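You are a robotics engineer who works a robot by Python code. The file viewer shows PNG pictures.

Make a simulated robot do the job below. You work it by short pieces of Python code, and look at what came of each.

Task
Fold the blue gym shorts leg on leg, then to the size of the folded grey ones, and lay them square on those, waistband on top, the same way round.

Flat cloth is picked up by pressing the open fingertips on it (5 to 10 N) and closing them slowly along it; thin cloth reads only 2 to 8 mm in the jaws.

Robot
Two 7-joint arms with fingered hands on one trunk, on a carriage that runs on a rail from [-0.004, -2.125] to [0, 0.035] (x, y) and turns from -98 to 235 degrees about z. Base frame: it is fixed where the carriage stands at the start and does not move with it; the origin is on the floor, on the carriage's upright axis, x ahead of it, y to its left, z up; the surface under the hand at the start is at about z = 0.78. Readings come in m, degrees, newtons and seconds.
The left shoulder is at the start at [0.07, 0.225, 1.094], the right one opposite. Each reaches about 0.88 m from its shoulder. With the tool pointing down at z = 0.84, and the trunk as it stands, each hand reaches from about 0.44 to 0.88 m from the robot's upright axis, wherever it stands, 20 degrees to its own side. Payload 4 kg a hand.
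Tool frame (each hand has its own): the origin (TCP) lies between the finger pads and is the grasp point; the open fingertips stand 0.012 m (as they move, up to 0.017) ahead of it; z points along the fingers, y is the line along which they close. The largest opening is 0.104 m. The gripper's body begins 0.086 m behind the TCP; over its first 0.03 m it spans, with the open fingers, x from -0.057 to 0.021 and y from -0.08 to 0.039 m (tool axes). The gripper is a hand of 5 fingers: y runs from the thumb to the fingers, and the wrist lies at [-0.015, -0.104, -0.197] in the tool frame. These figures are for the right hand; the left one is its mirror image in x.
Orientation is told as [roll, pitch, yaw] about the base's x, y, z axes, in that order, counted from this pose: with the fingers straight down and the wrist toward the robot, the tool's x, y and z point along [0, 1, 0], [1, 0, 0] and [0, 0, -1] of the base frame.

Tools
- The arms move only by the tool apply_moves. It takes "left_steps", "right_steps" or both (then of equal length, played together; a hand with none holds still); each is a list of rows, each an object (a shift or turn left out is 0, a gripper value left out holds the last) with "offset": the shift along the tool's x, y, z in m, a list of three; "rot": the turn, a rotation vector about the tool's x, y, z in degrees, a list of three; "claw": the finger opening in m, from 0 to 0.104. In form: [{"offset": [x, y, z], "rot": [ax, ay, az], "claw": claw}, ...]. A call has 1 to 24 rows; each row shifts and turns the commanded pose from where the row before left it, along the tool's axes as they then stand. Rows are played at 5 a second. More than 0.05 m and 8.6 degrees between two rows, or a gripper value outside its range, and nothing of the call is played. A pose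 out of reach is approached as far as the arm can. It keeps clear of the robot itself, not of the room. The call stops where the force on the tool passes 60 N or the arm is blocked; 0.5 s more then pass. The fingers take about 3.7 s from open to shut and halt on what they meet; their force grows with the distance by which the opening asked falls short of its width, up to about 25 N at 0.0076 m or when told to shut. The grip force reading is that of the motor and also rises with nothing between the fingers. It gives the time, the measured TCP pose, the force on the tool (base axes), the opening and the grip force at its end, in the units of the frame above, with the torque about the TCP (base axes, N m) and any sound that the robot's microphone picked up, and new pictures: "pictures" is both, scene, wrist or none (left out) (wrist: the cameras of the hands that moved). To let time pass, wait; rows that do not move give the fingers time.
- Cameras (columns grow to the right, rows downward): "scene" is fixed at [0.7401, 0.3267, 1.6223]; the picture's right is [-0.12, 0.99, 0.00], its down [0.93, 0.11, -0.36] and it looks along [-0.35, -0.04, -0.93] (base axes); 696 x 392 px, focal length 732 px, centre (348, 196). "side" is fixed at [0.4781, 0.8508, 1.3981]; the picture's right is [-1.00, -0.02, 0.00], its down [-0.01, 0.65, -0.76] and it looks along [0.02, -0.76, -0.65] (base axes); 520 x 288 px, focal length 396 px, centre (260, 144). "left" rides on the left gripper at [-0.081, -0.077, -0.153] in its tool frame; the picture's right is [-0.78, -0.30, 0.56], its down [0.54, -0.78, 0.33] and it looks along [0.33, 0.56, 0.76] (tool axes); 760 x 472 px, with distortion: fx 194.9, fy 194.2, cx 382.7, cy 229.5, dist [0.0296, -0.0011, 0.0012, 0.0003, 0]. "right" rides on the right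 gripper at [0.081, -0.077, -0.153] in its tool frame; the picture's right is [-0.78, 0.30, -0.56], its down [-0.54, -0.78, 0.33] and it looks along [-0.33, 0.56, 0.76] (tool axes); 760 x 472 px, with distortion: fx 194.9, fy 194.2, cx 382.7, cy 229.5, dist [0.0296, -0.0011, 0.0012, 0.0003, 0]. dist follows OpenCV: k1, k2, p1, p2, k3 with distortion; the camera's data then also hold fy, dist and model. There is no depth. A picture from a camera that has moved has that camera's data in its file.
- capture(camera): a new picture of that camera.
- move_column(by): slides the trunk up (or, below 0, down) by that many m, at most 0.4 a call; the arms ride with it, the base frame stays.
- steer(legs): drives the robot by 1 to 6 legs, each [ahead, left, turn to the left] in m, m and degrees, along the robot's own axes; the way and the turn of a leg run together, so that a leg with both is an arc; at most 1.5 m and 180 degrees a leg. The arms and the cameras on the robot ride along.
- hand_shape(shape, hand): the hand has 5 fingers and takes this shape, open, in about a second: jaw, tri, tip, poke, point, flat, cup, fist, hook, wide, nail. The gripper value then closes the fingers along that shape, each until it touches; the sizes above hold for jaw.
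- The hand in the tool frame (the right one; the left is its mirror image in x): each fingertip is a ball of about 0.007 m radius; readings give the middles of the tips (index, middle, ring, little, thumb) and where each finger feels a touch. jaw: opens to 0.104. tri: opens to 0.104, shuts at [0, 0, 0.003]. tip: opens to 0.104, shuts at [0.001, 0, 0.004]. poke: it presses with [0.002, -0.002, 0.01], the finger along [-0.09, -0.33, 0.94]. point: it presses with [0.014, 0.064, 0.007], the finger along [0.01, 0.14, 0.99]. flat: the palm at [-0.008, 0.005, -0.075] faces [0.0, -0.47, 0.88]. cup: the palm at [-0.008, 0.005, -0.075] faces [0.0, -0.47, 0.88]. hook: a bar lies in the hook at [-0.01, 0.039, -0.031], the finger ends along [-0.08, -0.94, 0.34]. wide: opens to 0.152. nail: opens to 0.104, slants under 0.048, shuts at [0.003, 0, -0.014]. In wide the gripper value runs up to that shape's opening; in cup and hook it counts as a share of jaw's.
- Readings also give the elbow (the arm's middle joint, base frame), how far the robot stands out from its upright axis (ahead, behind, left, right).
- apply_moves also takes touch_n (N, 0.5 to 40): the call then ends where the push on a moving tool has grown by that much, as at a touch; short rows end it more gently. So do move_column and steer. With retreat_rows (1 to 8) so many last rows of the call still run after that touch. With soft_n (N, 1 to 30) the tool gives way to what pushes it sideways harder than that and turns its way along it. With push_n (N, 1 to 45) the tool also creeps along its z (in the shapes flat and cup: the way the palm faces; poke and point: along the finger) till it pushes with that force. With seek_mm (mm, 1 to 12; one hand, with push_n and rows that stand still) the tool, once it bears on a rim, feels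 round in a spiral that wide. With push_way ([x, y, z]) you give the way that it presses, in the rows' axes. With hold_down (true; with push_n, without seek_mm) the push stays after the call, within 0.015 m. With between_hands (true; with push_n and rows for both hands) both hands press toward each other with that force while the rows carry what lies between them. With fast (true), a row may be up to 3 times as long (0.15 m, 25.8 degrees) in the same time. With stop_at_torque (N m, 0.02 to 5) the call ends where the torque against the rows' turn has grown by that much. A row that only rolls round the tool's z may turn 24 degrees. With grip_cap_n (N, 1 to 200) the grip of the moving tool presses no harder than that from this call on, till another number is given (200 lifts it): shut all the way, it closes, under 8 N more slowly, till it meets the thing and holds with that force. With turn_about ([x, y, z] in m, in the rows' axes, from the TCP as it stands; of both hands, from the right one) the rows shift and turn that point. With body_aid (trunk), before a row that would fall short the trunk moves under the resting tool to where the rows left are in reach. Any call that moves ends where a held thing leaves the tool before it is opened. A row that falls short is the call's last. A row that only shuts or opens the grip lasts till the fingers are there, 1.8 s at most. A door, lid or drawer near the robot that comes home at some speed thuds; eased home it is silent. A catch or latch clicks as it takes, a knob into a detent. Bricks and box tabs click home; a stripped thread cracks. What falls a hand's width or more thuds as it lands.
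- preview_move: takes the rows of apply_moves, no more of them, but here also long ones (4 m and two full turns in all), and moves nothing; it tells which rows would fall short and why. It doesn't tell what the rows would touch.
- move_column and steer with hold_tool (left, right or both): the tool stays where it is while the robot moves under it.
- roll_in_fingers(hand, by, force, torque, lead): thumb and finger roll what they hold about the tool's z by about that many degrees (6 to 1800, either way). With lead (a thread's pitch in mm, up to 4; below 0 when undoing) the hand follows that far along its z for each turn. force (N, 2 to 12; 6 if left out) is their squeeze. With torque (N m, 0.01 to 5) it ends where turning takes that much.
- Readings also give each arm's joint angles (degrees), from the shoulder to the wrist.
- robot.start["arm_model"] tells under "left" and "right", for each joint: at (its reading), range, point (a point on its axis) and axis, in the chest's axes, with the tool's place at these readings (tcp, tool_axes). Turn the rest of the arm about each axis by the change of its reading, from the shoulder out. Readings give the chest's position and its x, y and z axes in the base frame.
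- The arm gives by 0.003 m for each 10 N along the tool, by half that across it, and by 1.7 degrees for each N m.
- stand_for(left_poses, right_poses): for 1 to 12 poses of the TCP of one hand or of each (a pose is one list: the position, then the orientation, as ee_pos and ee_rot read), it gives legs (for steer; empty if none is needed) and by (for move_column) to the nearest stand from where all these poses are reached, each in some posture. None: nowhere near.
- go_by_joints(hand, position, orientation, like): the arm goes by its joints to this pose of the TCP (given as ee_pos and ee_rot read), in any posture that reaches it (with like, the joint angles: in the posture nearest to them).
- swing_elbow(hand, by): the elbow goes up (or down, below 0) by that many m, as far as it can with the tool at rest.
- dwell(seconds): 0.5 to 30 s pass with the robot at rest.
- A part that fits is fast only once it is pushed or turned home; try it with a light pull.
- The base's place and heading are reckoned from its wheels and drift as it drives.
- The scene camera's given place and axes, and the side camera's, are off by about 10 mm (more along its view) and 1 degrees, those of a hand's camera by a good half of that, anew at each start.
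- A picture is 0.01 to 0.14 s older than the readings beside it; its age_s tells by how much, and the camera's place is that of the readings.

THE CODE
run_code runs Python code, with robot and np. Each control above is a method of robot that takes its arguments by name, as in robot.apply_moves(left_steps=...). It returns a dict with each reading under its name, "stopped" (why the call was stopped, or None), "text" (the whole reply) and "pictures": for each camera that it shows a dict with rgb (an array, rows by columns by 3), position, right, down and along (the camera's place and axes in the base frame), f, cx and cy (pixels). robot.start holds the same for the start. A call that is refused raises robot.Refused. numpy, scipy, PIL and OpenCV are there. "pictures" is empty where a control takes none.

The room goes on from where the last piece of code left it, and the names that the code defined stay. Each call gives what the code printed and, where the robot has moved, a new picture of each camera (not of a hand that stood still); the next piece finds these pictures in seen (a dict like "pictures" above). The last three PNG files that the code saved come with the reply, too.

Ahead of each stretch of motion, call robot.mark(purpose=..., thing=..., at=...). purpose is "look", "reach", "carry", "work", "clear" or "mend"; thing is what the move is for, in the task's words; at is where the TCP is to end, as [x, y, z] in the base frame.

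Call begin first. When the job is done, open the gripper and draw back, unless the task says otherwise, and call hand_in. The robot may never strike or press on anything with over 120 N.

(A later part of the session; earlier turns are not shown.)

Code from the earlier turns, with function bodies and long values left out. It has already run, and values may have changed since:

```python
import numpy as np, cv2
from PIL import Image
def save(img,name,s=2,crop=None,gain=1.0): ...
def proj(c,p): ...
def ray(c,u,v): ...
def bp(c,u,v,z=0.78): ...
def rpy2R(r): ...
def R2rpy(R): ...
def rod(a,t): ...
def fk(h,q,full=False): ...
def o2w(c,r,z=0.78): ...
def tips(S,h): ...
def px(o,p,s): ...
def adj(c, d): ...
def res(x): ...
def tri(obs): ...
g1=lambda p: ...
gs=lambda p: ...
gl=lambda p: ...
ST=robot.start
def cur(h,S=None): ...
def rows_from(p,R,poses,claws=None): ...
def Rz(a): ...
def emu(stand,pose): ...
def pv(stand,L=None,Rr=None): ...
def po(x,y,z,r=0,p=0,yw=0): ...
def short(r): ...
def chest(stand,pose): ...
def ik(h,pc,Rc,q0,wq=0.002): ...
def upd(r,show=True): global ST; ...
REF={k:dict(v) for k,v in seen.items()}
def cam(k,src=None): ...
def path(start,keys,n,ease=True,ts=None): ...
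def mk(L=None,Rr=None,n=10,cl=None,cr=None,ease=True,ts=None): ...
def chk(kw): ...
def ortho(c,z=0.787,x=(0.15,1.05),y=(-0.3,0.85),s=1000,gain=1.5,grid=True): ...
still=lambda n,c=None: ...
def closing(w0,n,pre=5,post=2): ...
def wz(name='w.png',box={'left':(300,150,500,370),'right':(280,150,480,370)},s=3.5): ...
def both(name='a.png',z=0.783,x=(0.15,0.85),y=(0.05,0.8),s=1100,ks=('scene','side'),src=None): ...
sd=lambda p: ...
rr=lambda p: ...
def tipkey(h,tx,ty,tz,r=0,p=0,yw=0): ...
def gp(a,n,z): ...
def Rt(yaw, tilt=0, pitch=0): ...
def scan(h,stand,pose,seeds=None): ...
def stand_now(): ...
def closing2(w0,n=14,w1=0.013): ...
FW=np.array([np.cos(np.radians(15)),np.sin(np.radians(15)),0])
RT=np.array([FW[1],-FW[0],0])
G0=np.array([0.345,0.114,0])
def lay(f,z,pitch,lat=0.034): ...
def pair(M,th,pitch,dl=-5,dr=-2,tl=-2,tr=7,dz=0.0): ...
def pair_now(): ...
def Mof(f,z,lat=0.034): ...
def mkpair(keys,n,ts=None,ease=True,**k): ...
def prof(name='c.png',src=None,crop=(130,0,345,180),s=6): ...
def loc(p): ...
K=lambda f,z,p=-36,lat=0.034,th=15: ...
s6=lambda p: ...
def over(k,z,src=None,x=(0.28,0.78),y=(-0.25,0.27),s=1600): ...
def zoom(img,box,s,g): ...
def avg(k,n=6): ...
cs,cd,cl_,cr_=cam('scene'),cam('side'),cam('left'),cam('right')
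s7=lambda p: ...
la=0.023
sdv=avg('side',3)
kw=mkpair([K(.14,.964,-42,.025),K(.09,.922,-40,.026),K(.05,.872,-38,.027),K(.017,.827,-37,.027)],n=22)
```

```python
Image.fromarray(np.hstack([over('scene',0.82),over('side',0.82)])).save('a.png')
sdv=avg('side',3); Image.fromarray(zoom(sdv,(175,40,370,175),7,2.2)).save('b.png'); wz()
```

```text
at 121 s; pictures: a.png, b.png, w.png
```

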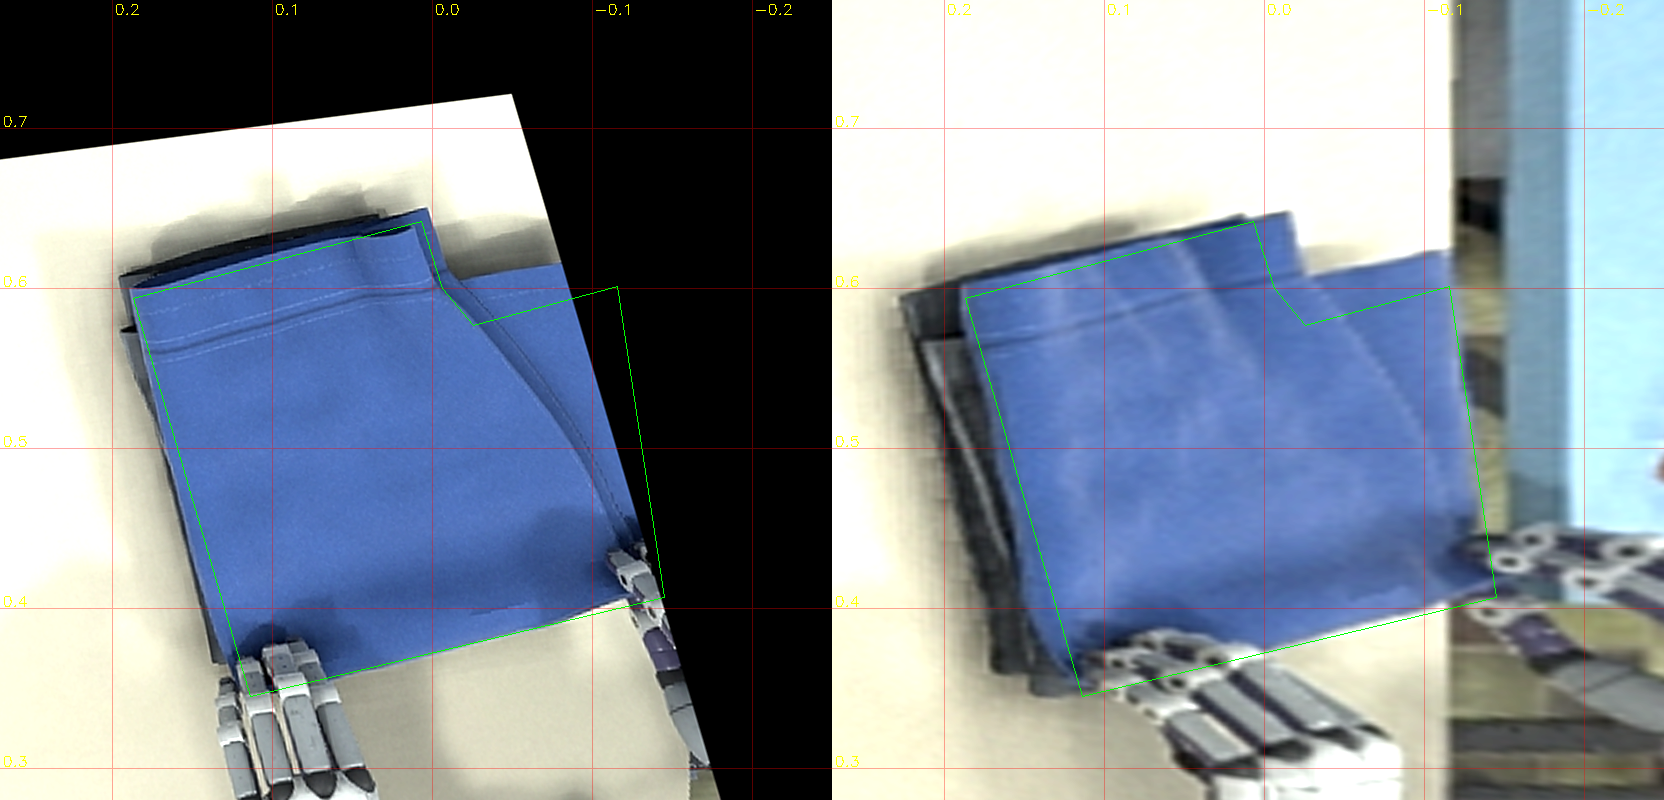

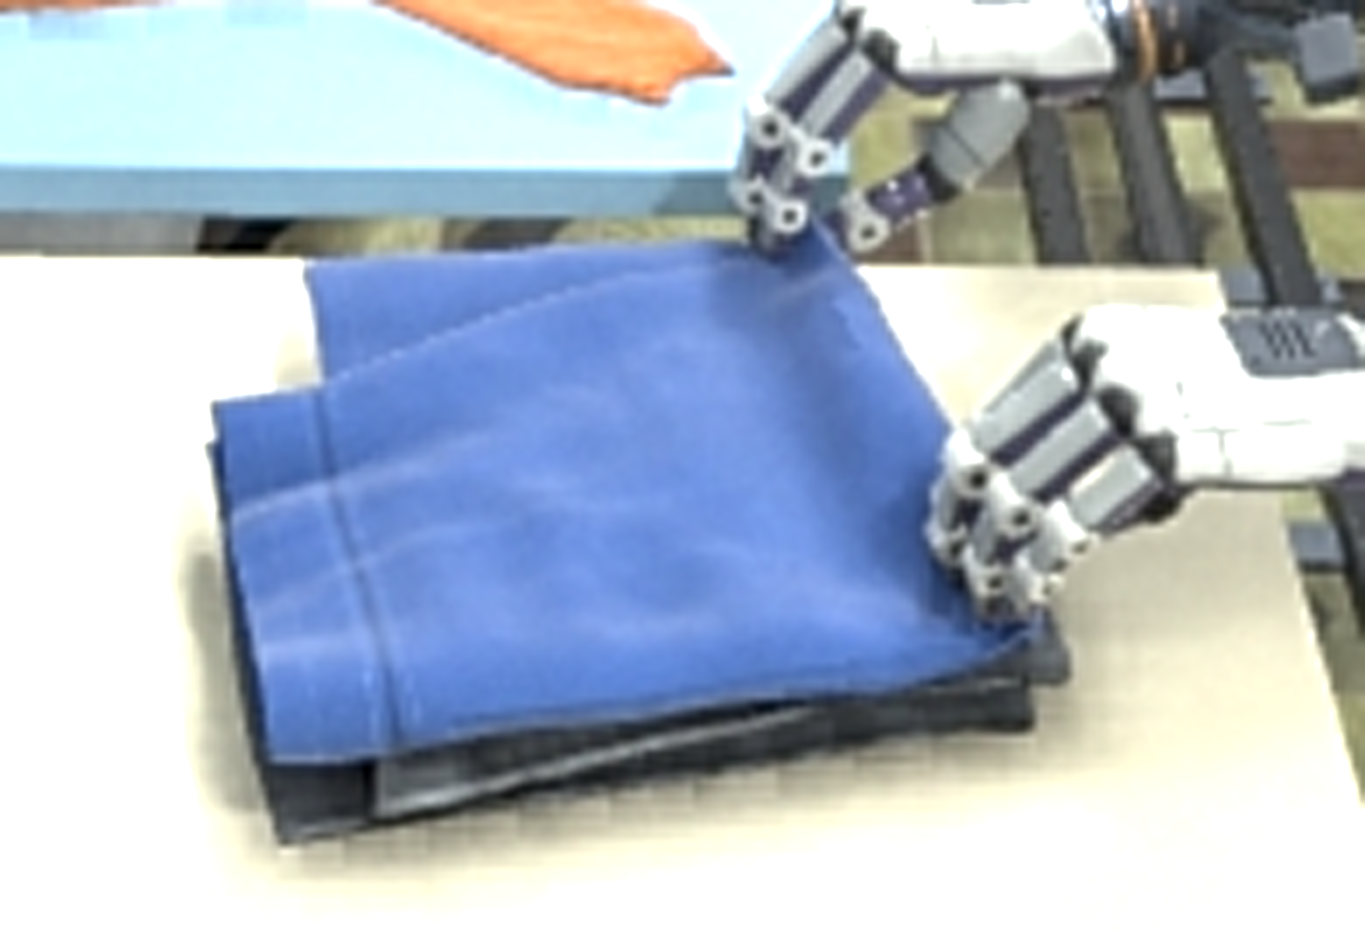

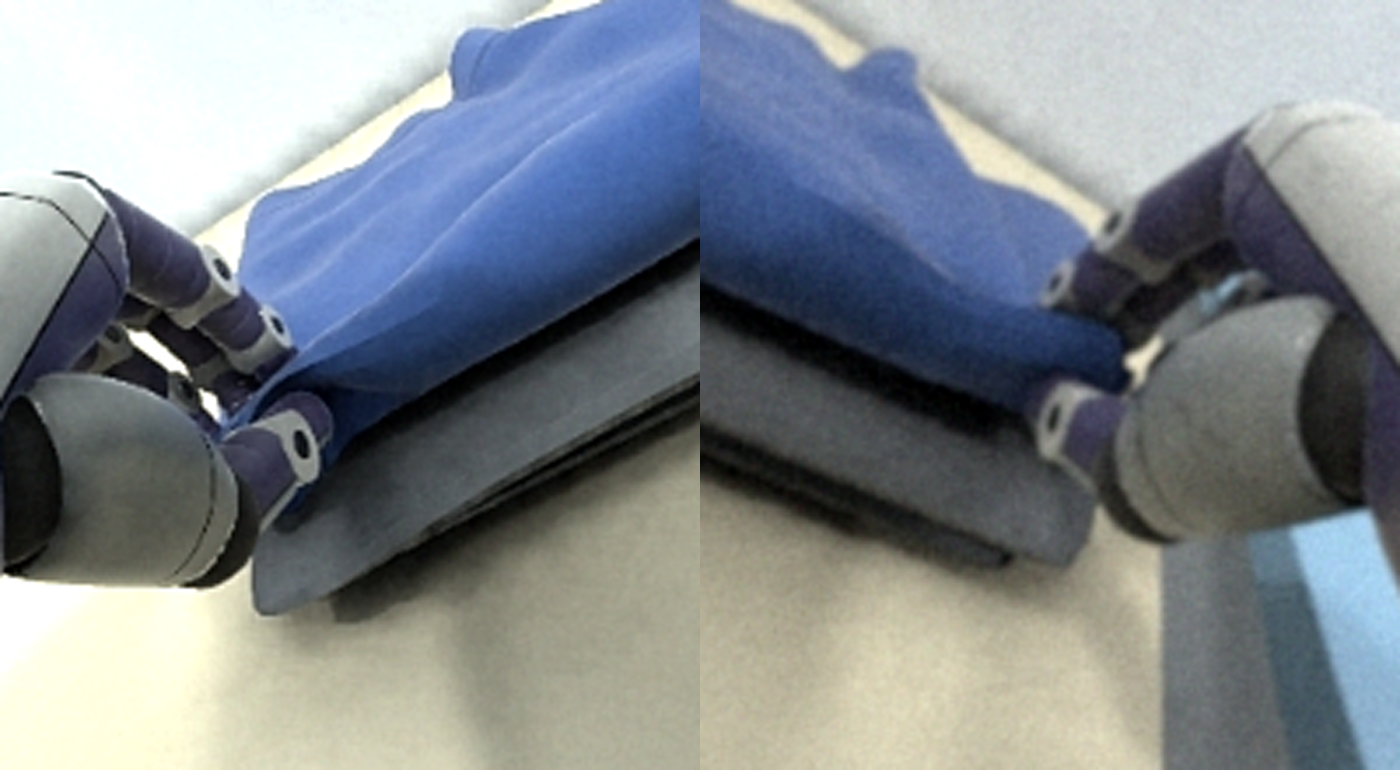

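```python
kw=mkpair([K(.014,.838,-36,.027),K(.006,.85,-34,.027),K(.0,.885,-26,.027)],n=14,ts=[0,5,9,14],ease=False)
cl=[0.018,0.023,0.029,0.035,0.04,0.046,0.051,0.057,0.062,0.067,0.07,0.07,0.07,0.07]
for h in('left','right'):
    for row,c in zip(kw[h+'_steps'],cl): row['claw']=c
    kw[h+'_steps']=still(1,0.016)+kw[h+'_steps']
if chk(kw):
    robot.mark(purpose='clear',thing='blue gym shorts, laid on the grey ones',at=[float(v) for v in pair(Mof(0,.885,.027),15,-26)[1][0]])
    r=upd(robot.apply_moves(**kw))
```

```text
left_steps max step 0.009 2.1
right_steps max step 0.009 2.1
every row is in reach
t 125.3 stopped None base [0.0, -0.1593, 32.9] chest [-0.0004, -0.1602, 1.2507]
left [0.3522, 0.0891, 0.8847] [-2.0, -25.7, 9.9] F [0.3, -0.3, -0.5] w 0.0688 g 0.0 q [38.2, 39.4, -86.7, 126.6, -19.6, -64.5, 78.4]
right [0.408, -0.121, 0.885] [6.6, -26.1, 13.3] F [-0.2, 0.4, 0.6] w 0.0699 g 0.1 q [-6.9, 45.8, -55.2, 139.0, -44.5, -84.4, 87.7]
   left joints allow a turn about the tool's z of : [220.0, -100.0]
   right joints allow a turn about the tool's z of : [90.0, -320.0]
at 125 s; pictures: scene, right, left, side
```

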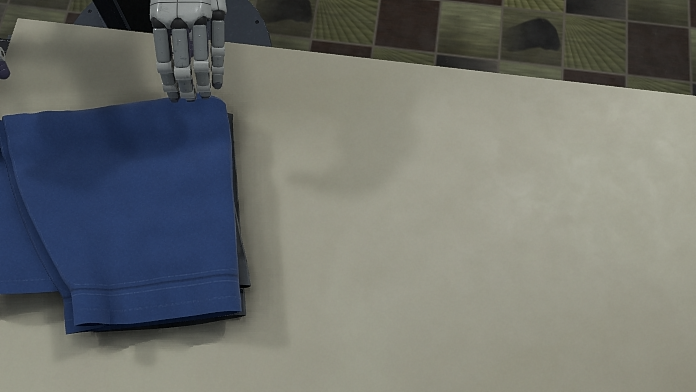

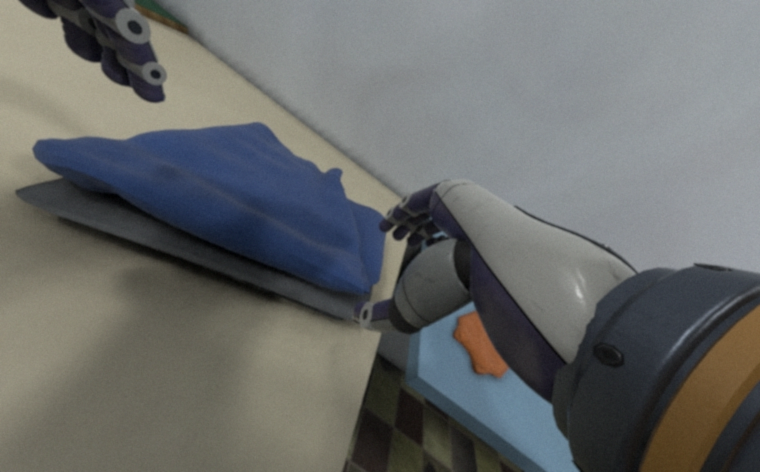

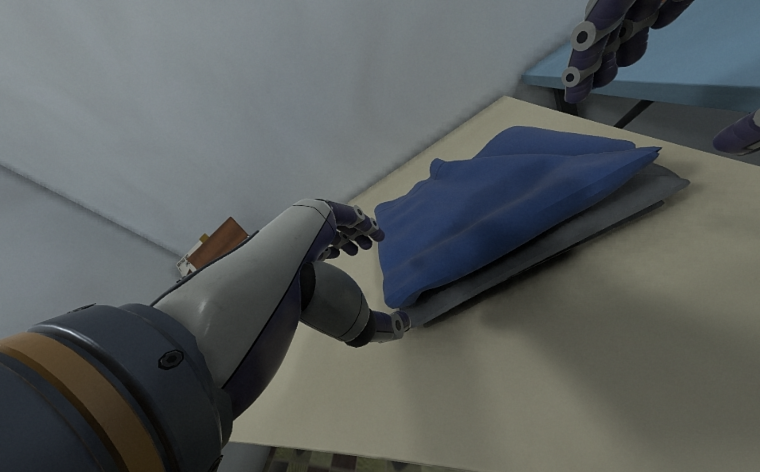

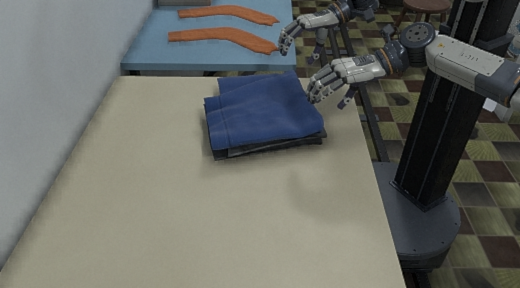

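```python
Image.fromarray(np.hstack([over('scene',0.82),over('side',0.82)])).save('a.png')
sdv=avg('side',3); Image.fromarray(zoom(sdv,(175,40,370,175),7,2.2)).save('b.png')
Image.fromarray(np.hstack([zoom(seen['left']['rgb'],(340,100,760,440),2.1,2.8),zoom(seen['right']['rgb'],(0,100,420,440),2.1,2.2)])).save('c.png')
```

```text
at 125 s; pictures: a.png, b.png, c.png
```

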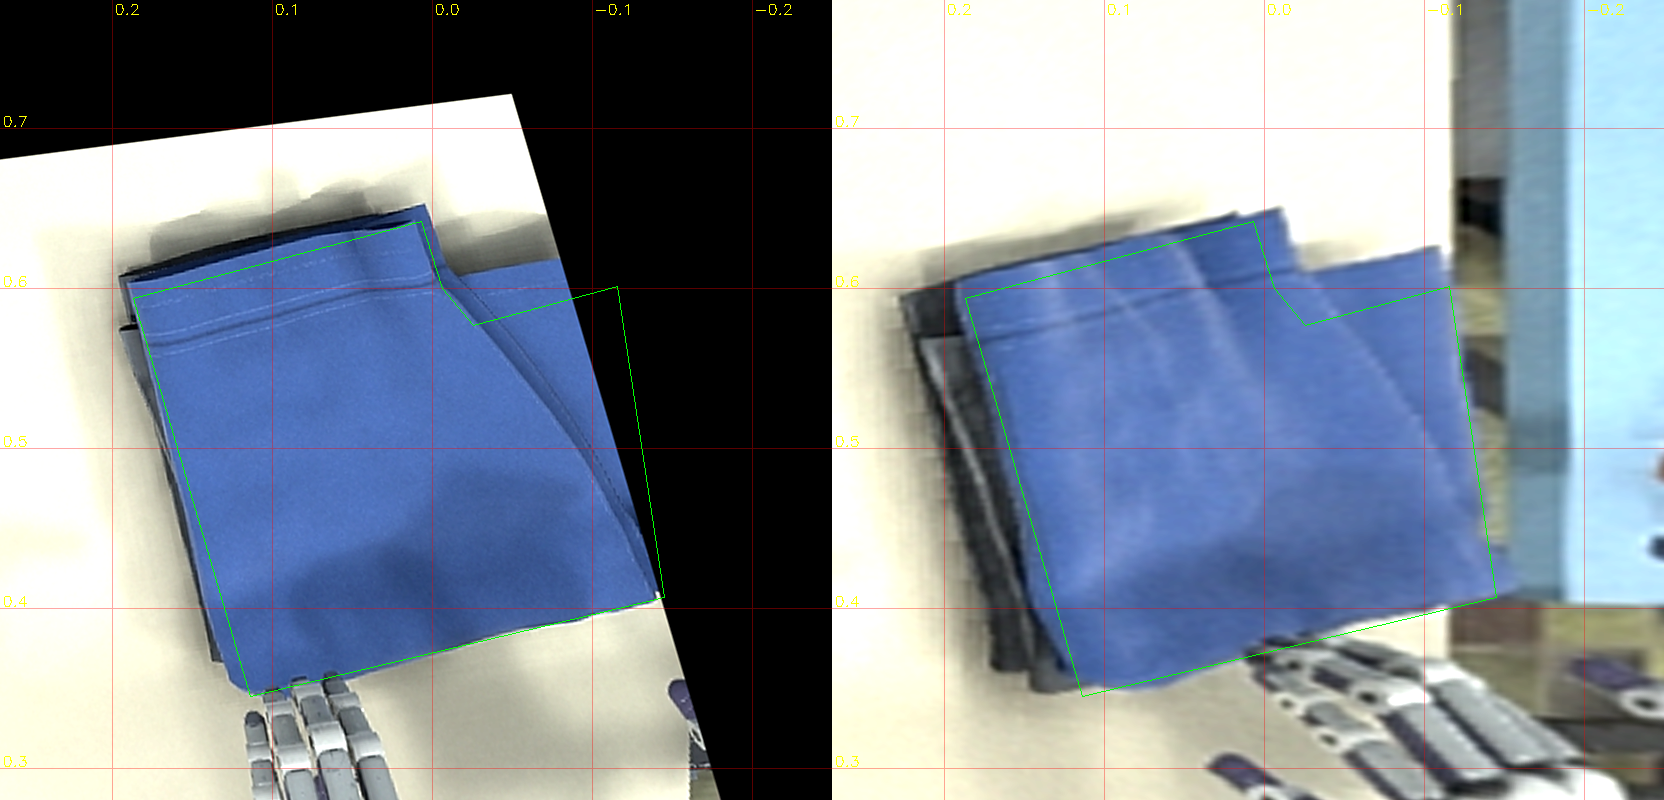

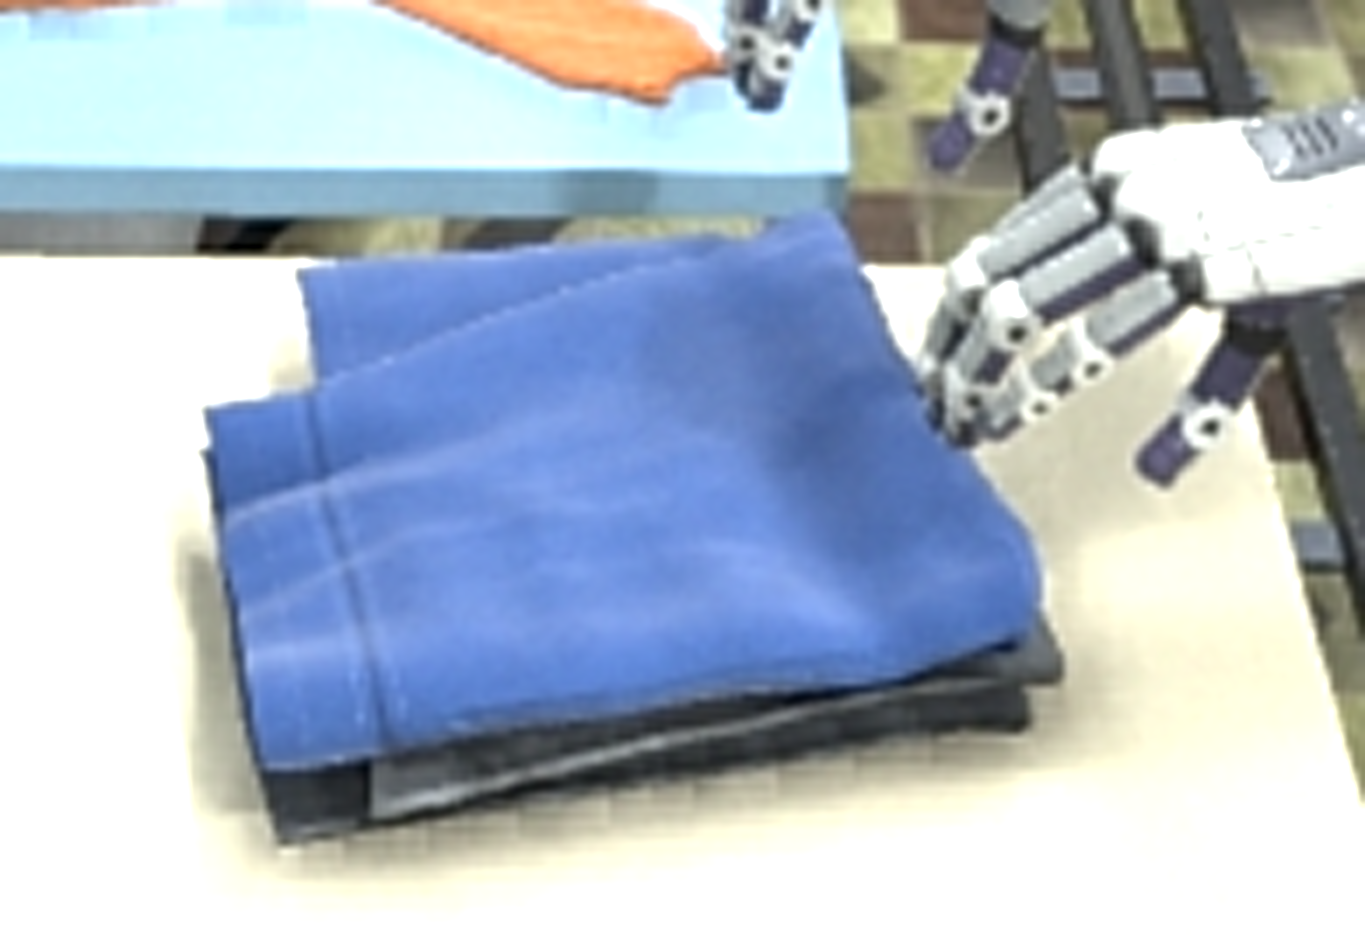

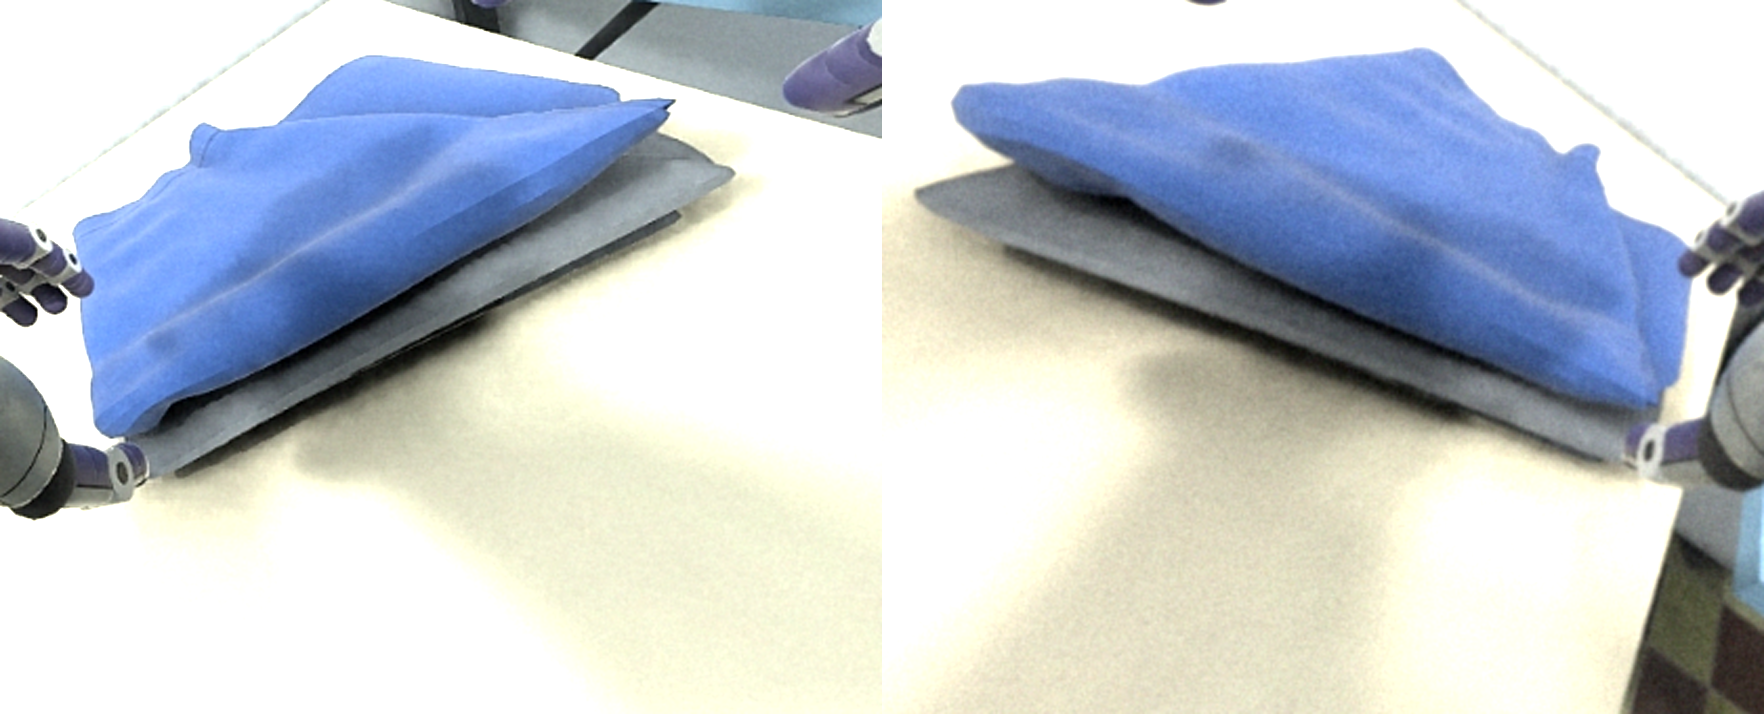

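```python
cs,cd,cl_,cr_=cam('scene'),cam('side'),cam('left'),cam('right')
sB=lambda p:px((175,40),p,7); lB=lambda p:px((340,100),p,2.1); rB=lambda p:px((0,100),(p[0]-882,p[1]),2.1)
for n,o in [('fold R',[(cd,sB((828,213))),(cl_,lB((675,100))),(cr_,rB((1655,405)))]),
            ('fold L',[(cd,sB((1040,600))),(cl_,lB((110,432))),(cr_,rB((955,98)))]),
            ('waist bump',[(cd,sB((226,512))),(cl_,lB((203,124))),(cr_,rB((1590,146)))]),
            ('waist L',[(cd,sB((247,655))),(cl_,lB((78,222))),(cr_,rB((1425,48)))]),
            ('hem R',[(cd,sB((298,270))),(cl_,lB((368,57)))]),
            ('grey fold R',[(cl_,lB((735,173))),(cs,(6.,124.))]),
            ('grey fold L',[(cr_,rB((915,192))),(cd,sB((1062,675)))])]:
    p,e=tri(o); print(n,loc(p),e)
Image.fromarray(np.hstack([zoom(REF['scene']['rgb'],(0,80,270,350),3.2,2.2),zoom(avg('scene',3),(0,80,270,350),3.2,2.2)])).save('a.png')
```

```text
fold R [0.006 0.257 0.836] [[-0.8, -0.9], [3.8, -0.5], [-3.3, 0.4]]
fold L [ 0.01  -0.002  0.833] [[-0.3, -0.2], [-1.3, -1.2], [-3.4, 2.8]]
waist bump [0.268 0.155 0.83 ] [[-3.2, -8.3], [-2.1, 7.5], [-2.8, 3.1]]
waist L [0.266 0.01  0.841] [[2.6, 3.2], [-0.5, -1.0], [4.3, -0.5]]
hem R [0.214 0.286 0.821] [[0.0, 0.1], [0.0, -0.2]]
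grey fold R [-0.005  0.263  0.802] [[2.8, -1.5], [1.2, 0.4]]
grey fold L [-0.    -0.004  0.801] [[-0.9, 0.1], [-0.1, -0.0]]
at 125 s; pictures: a.png
```

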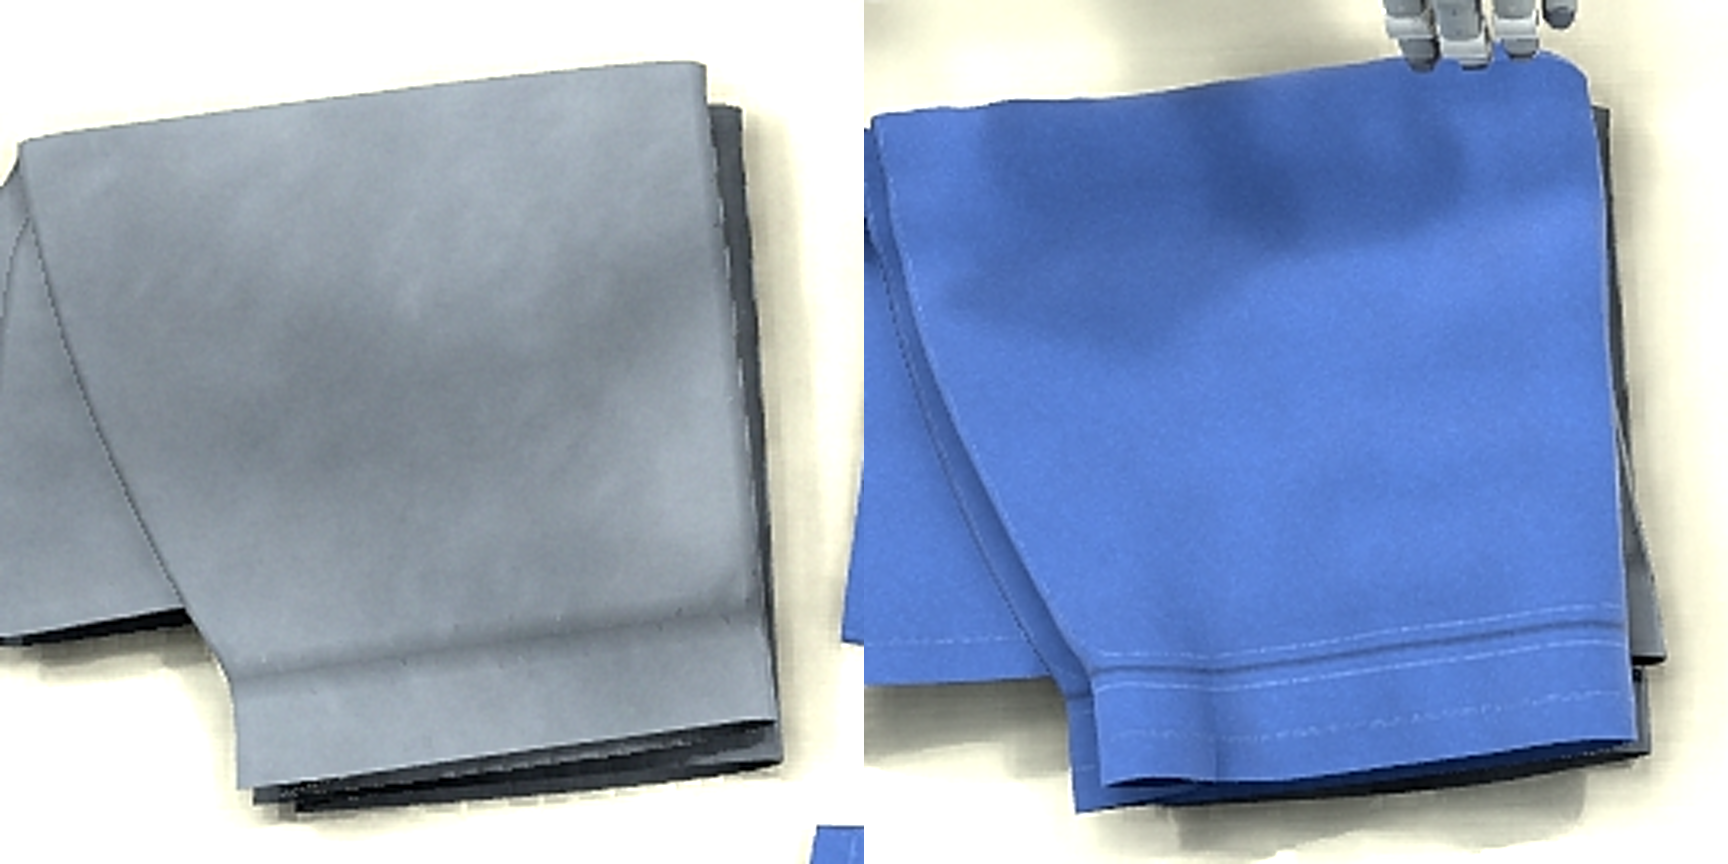

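```python
def tk(h,f,lat,z,yaw,pitch=-28):
    R=Rt(yaw,0,pitch); o=np.array([0.011 if h=='left' else -0.011,0.1058,-0.0197])
    return (G0+f*FW+lat*RT+np.array([0,0,z])-R@o,R)
kw=mk([tk('left',.075,.075,.856,-5)],[tk('right',.075,.185,.856,35)],n=9)
ok=chk(kw)
full=mk([tk('left',.075,.075,.856,-5),tk('left',.075,.075,.818,-5),tk('left',.10,.07,.875,0),tk('left',.265,.025,.87,15),tk('left',.265,.025,.818,15)],[tk('right',.075,.185,.856,35),tk('right',.075,.185,.818,35),tk('right',.10,.18,.875,36),tk('right',.265,.15,.87,42),tk('right',.265,.15,.818,42)],n=24)
ok2=chk(full)
if ok and ok2:
    robot.mark(purpose='work',thing='pat the folds of the blue gym shorts flat',at=[float(v) for v in tk('right',.075,.185,.822,35)[0]])
    r=upd(robot.hand_shape(shape='flat',hand='left'),False)
    r=upd(robot.hand_shape(shape='flat',hand='right'),False)
    kw=mk([tk('left',.075,.075,.846,-5)],[tk('right',.075,.185,.846,35)],n=10)
    if chk(kw):
        r=upd(robot.apply_moves(**kw))
        for h in('left','right'): print(h,[loc(p).tolist() for p in tips(ST,h)])
```

```text
left_steps max step 0.014 2.0
right_steps max step 0.015 2.8
every row is in reach
left_steps max step 0.03 2.5
right_steps max step 0.031 3.6
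every row is in reach
left_steps max step 0.014 1.8
right_steps max step 0.014 2.5
every row is in reach
t 129.6 stopped None base [0.0, -0.1593, 32.9] chest [-0.0005, -0.1602, 1.2505]
left [0.3522, 0.0569, 0.779] [-0.3, -28.1, -4.5] F [0.2, -0.1, 0.0] w 0.0 g 0.1 q [32.3, 36.7, -91.8, 108.4, -37.9, -41.5, 87.0]
right [0.3893, -0.085, 0.7792] [0.2, -27.7, 34.6] F [-0.2, 0.4, 0.8] w 0.0 g 0.1 q [-4.2, 44.7, -63.2, 119.5, -53.1, -62.6, 92.2]
   left joints allow a turn about the tool's z of : [300.0, -130.0]
   right joints allow a turn about the tool's z of : [120.0, -120.0]
left [[0.056, 0.092, 0.842], [0.076, 0.075, 0.846], [0.074, 0.051, 0.846], [0.056, 0.023, 0.842], [0.005, 0.105, 0.848]]
right [[0.057, 0.169, 0.842], [0.075, 0.185, 0.845], [0.074, 0.209, 0.846], [0.056, 0.238, 0.842], [0.005, 0.155, 0.847]]
at 130 s; pictures: scene, right, left, side
```

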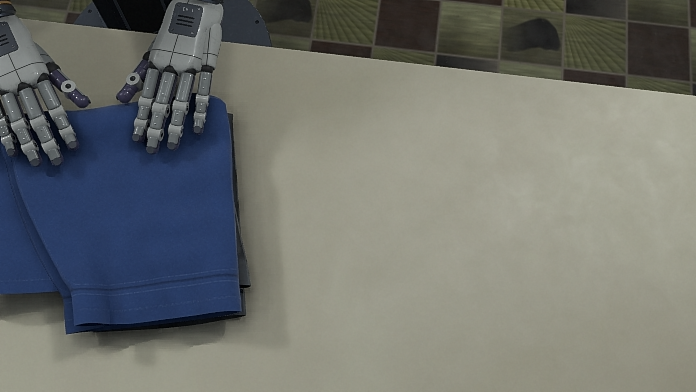

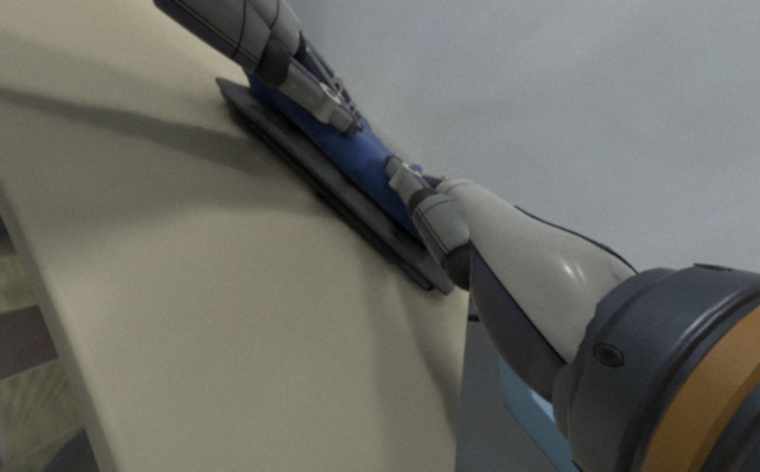

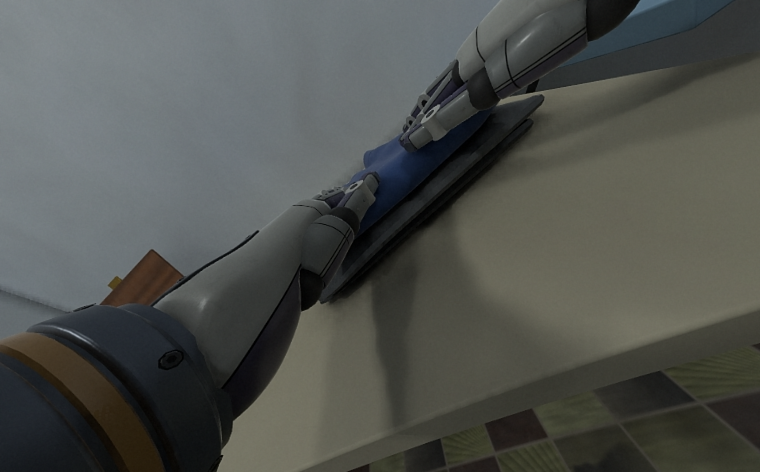

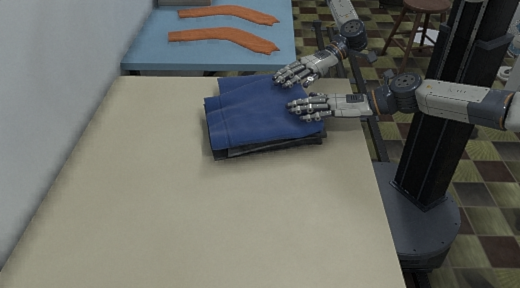

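```python
kw=mk([tk('left',.075,.075,.817,-5)],[tk('right',.075,.185,.816,35)],n=8,ease=False)
r=upd(robot.apply_moves(**kw,touch_n=7))
for h in('left','right'): print(h,[loc(p).tolist() for p in tips(ST,h)])
```

```text
t 131.8 stopped None base [0.0, -0.1593, 32.9] chest [-0.001, -0.1604, 1.25]
left [0.3525, 0.0575, 0.7515] [0.4, -28.4, -5.4] F [-0.5, -0.3, 2.8] w 0.096 g 0.0 q [30.3, 35.2, -91.6, 103.0, -43.6, -38.7, 91.1]
right [0.3897, -0.0845, 0.7504] [-0.2, -28.6, 35.2] F [-0.2, 0.5, 3.4] w 0.0 g 0.1 q [-4.7, 42.7, -63.5, 113.2, -57.7, -59.8, 96.6]
   left joints allow a turn about the tool's z of : [290.0, -130.0]
   right joints allow a turn about the tool's z of : [130.0, -120.0]
left [[0.056, 0.094, 0.826], [0.076, 0.076, 0.821], [0.074, 0.052, 0.82], [0.058, 0.022, 0.821], [0.004, 0.105, 0.82]]
right [[0.056, 0.165, 0.826], [0.074, 0.185, 0.82], [0.072, 0.208, 0.819], [0.056, 0.239, 0.825], [0.004, 0.156, 0.818]]
at 132 s; pictures: scene, right, left, side
```

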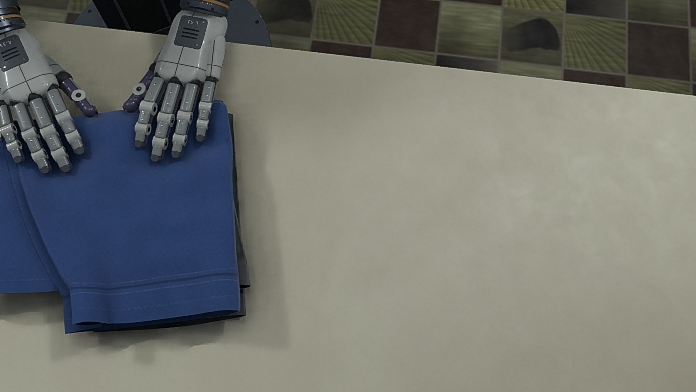

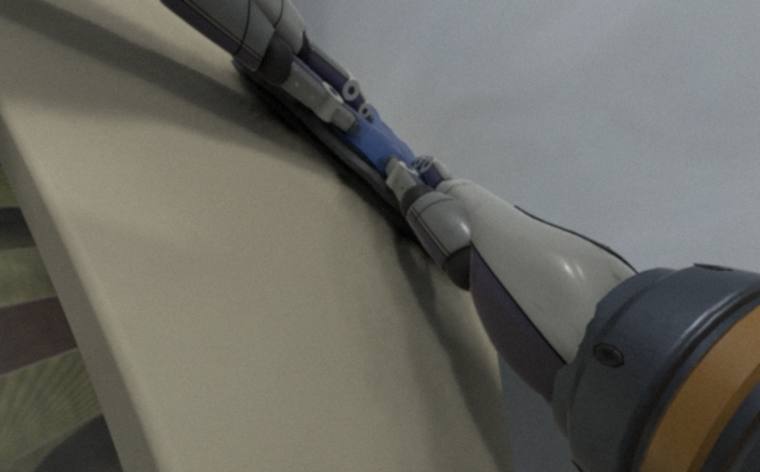

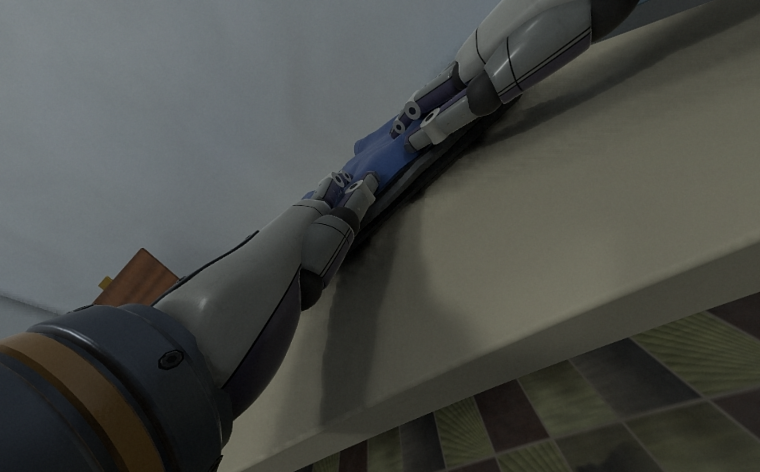

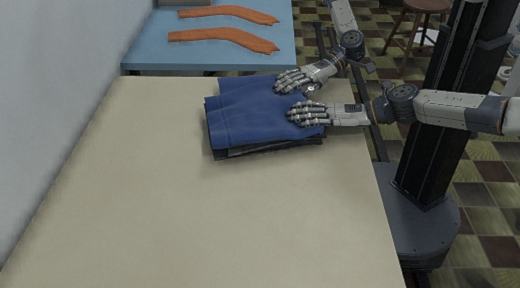

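```python
LK=[tk('left',.078,.075,.865,-4),tk('left',.17,.05,.882,6,-27),tk('left',.258,.022,.862,15,-26)]
RK=[tk('right',.078,.185,.865,35),tk('right',.17,.17,.882,38,-27),tk('right',.262,.148,.862,42,-26)]
kw=mk(LK,RK,n=14)
if chk(kw):
    robot.mark(purpose='work',thing='pat the waistband of the blue gym shorts flat',at=[float(v) for v in tk('right',.262,.148,.817,42,-26)[0]])
    r=upd(robot.apply_moves(**kw),False)
    kw=mk([tk('left',.258,.022,.816,15,-26)],[tk('right',.262,.148,.815,42,-26)],n=10,ease=False)
    r=upd(robot.apply_moves(**kw,touch_n=7))
    for h in('left','right'): print(h,[loc(p).tolist() for p in tips(ST,h)])
```

```text
left_steps max step 0.027 2.3
right_steps max step 0.027 0.9
every row is in reach
t 139.8 stopped None base [0.0, -0.1593, 32.9] chest [-0.0013, -0.1606, 1.2512]
left [0.5192, 0.1246, 0.7539] [-0.3, -26.3, 14.9] F [0.7, -0.7, 3.9] w 0.0 g 0.0 q [40.6, 14.9, -84.7, 75.1, -25.7, -44.1, 89.8]
right [0.5633, -0.0106, 0.7534] [0.5, -26.0, 41.7] F [0.2, 1.2, 5.4] w 0.0 g 0.0 q [17.4, 40.4, -57.1, 94.0, -30.0, -35.1, 83.1]
   left joints allow a turn about the tool's z of : [180.0, -70.0]
   right joints allow a turn about the tool's z of : [140.0, -310.0]
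left [[0.247, 0.047, 0.819], [0.258, 0.025, 0.818], [0.248, 0.002, 0.819], [0.223, -0.02, 0.82], [0.201, 0.074, 0.823]]
right [[0.241, 0.132, 0.819], [0.261, 0.148, 0.817], [0.263, 0.172, 0.818], [0.251, 0.203, 0.819], [0.187, 0.127, 0.821]]
at 140 s; pictures: scene, right, left, side
```

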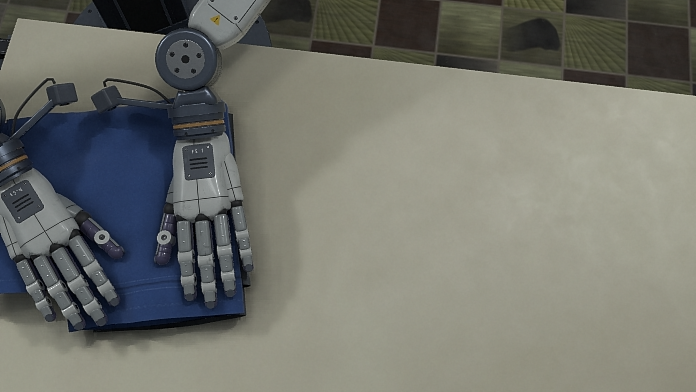

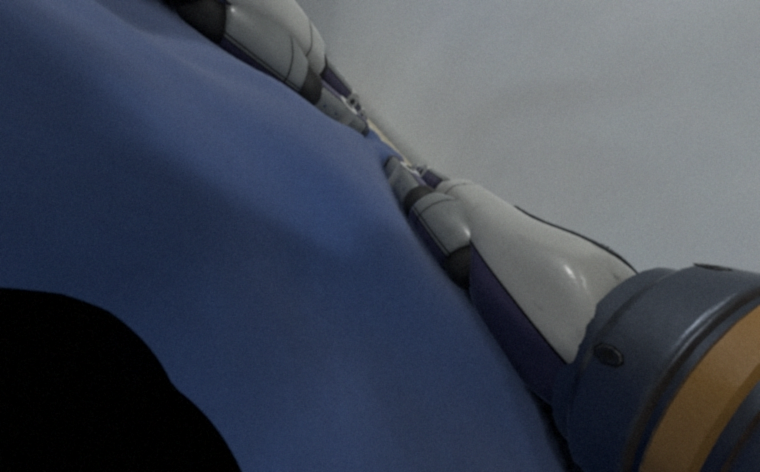

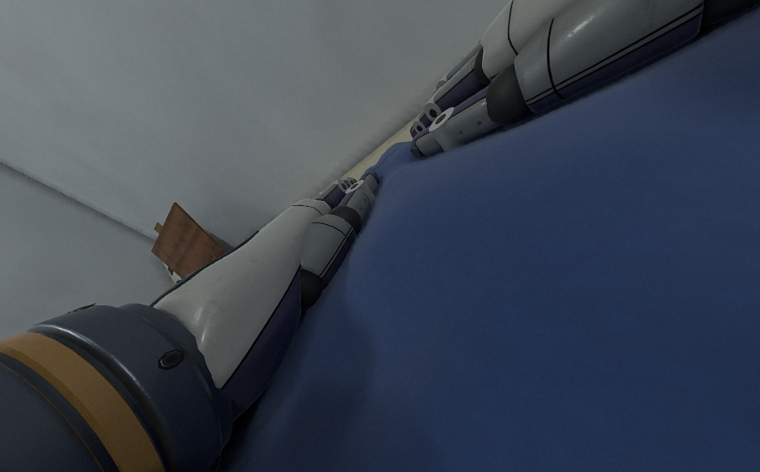

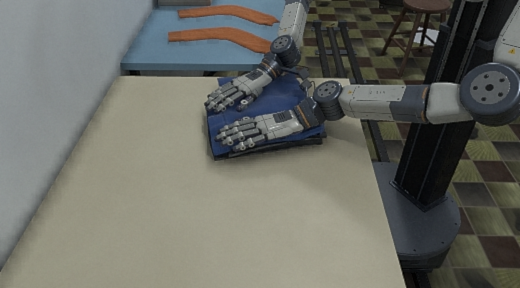

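```python
pl,Rl=cur('left'); pr,Rr_=cur('right')
kw=mk([(pl+[0,0,.06],Rl),(np.array([.44,.27,.97]),Rt(25,0,-8))],[(pr+[0,0,.06],Rr_),(np.array([.52,-.23,.98]),Rt(22,0,-8))],n=16,ts=[0,1.3,4])
if chk(kw):
    robot.mark(purpose='clear',thing='blue gym shorts on the grey ones',at=[.52,-.23,.98])
    r=upd(robot.apply_moves(**kw))
```

```text
left_steps max step 0.028 2.5
right_steps max step 0.035 3.2
every row is in reach
t 143.7 stopped None base [0.0, -0.1593, 32.9] chest [0.0001, -0.1601, 1.2506]
left [0.4407, 0.2697, 0.9689] [0.5, -7.9, 25.0] F [0.2, -0.1, -0.2] w 0.096 g 0.1 q [63.2, 39.9, -73.6, 107.0, 31.7, -70.1, 60.7]
right [0.5228, -0.2291, 0.9785] [-0.5, -7.9, 22.3] F [-0.2, 0.1, 0.4] w 0.0 g 0.0 q [23.2, 94.5, -49.0, 143.8, 23.2, -60.0, 85.5]
   left joints allow a turn about the tool's z of : [210.0, -120.0]
   right joints allow a turn about the tool's z of : [0.0, -320.0]
at 144 s; pictures: scene, right, left, side
```

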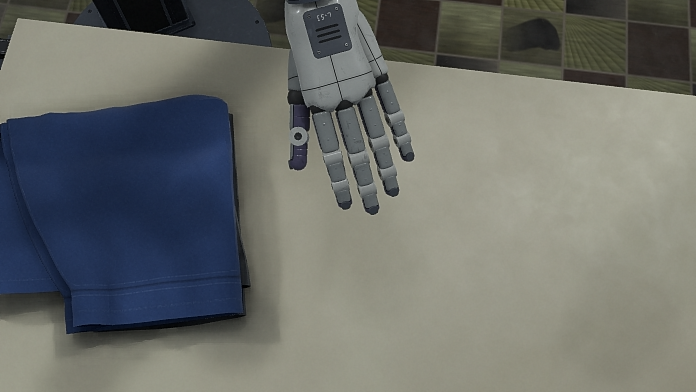

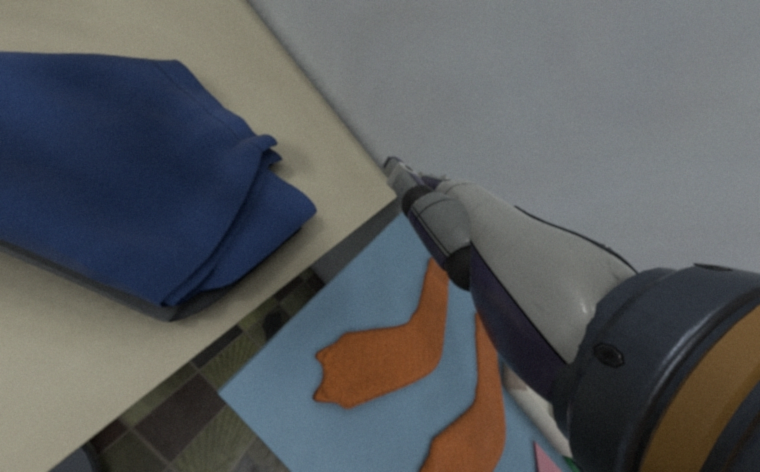

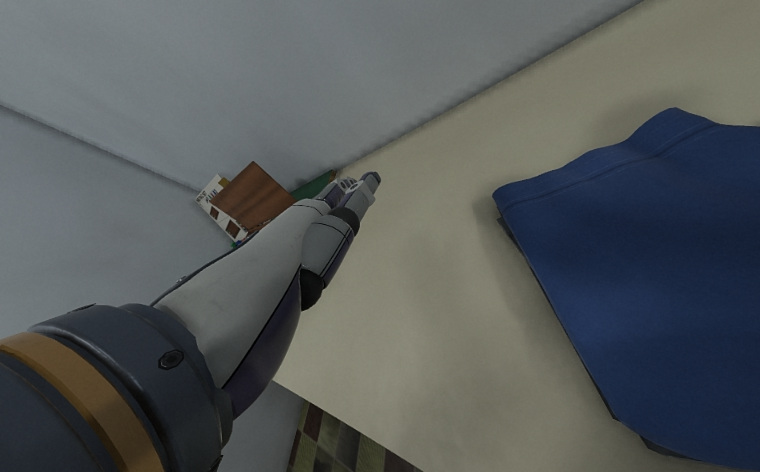

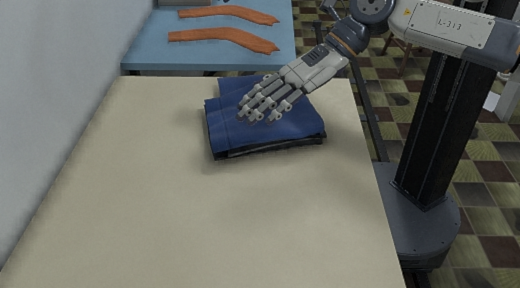

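```python
Image.fromarray(np.hstack([over('scene',0.82),over('side',0.82)])).save('a.png')
sdv=avg('side',3); Image.fromarray(np.hstack([zoom(REF['side']['rgb'],(190,60,340,170),5.5,2.1),zoom(sdv,(190,60,340,170),5.5,2.1)])).save('b.png')
Image.fromarray(np.hstack([zoom(REF['scene']['rgb'],(0,80,270,350),3.2,2.2),zoom(avg('scene',3),(0,80,270,350),3.2,2.2)])).save('c.png')
```

```text
at 144 s; pictures: a.png, b.png, c.png
```

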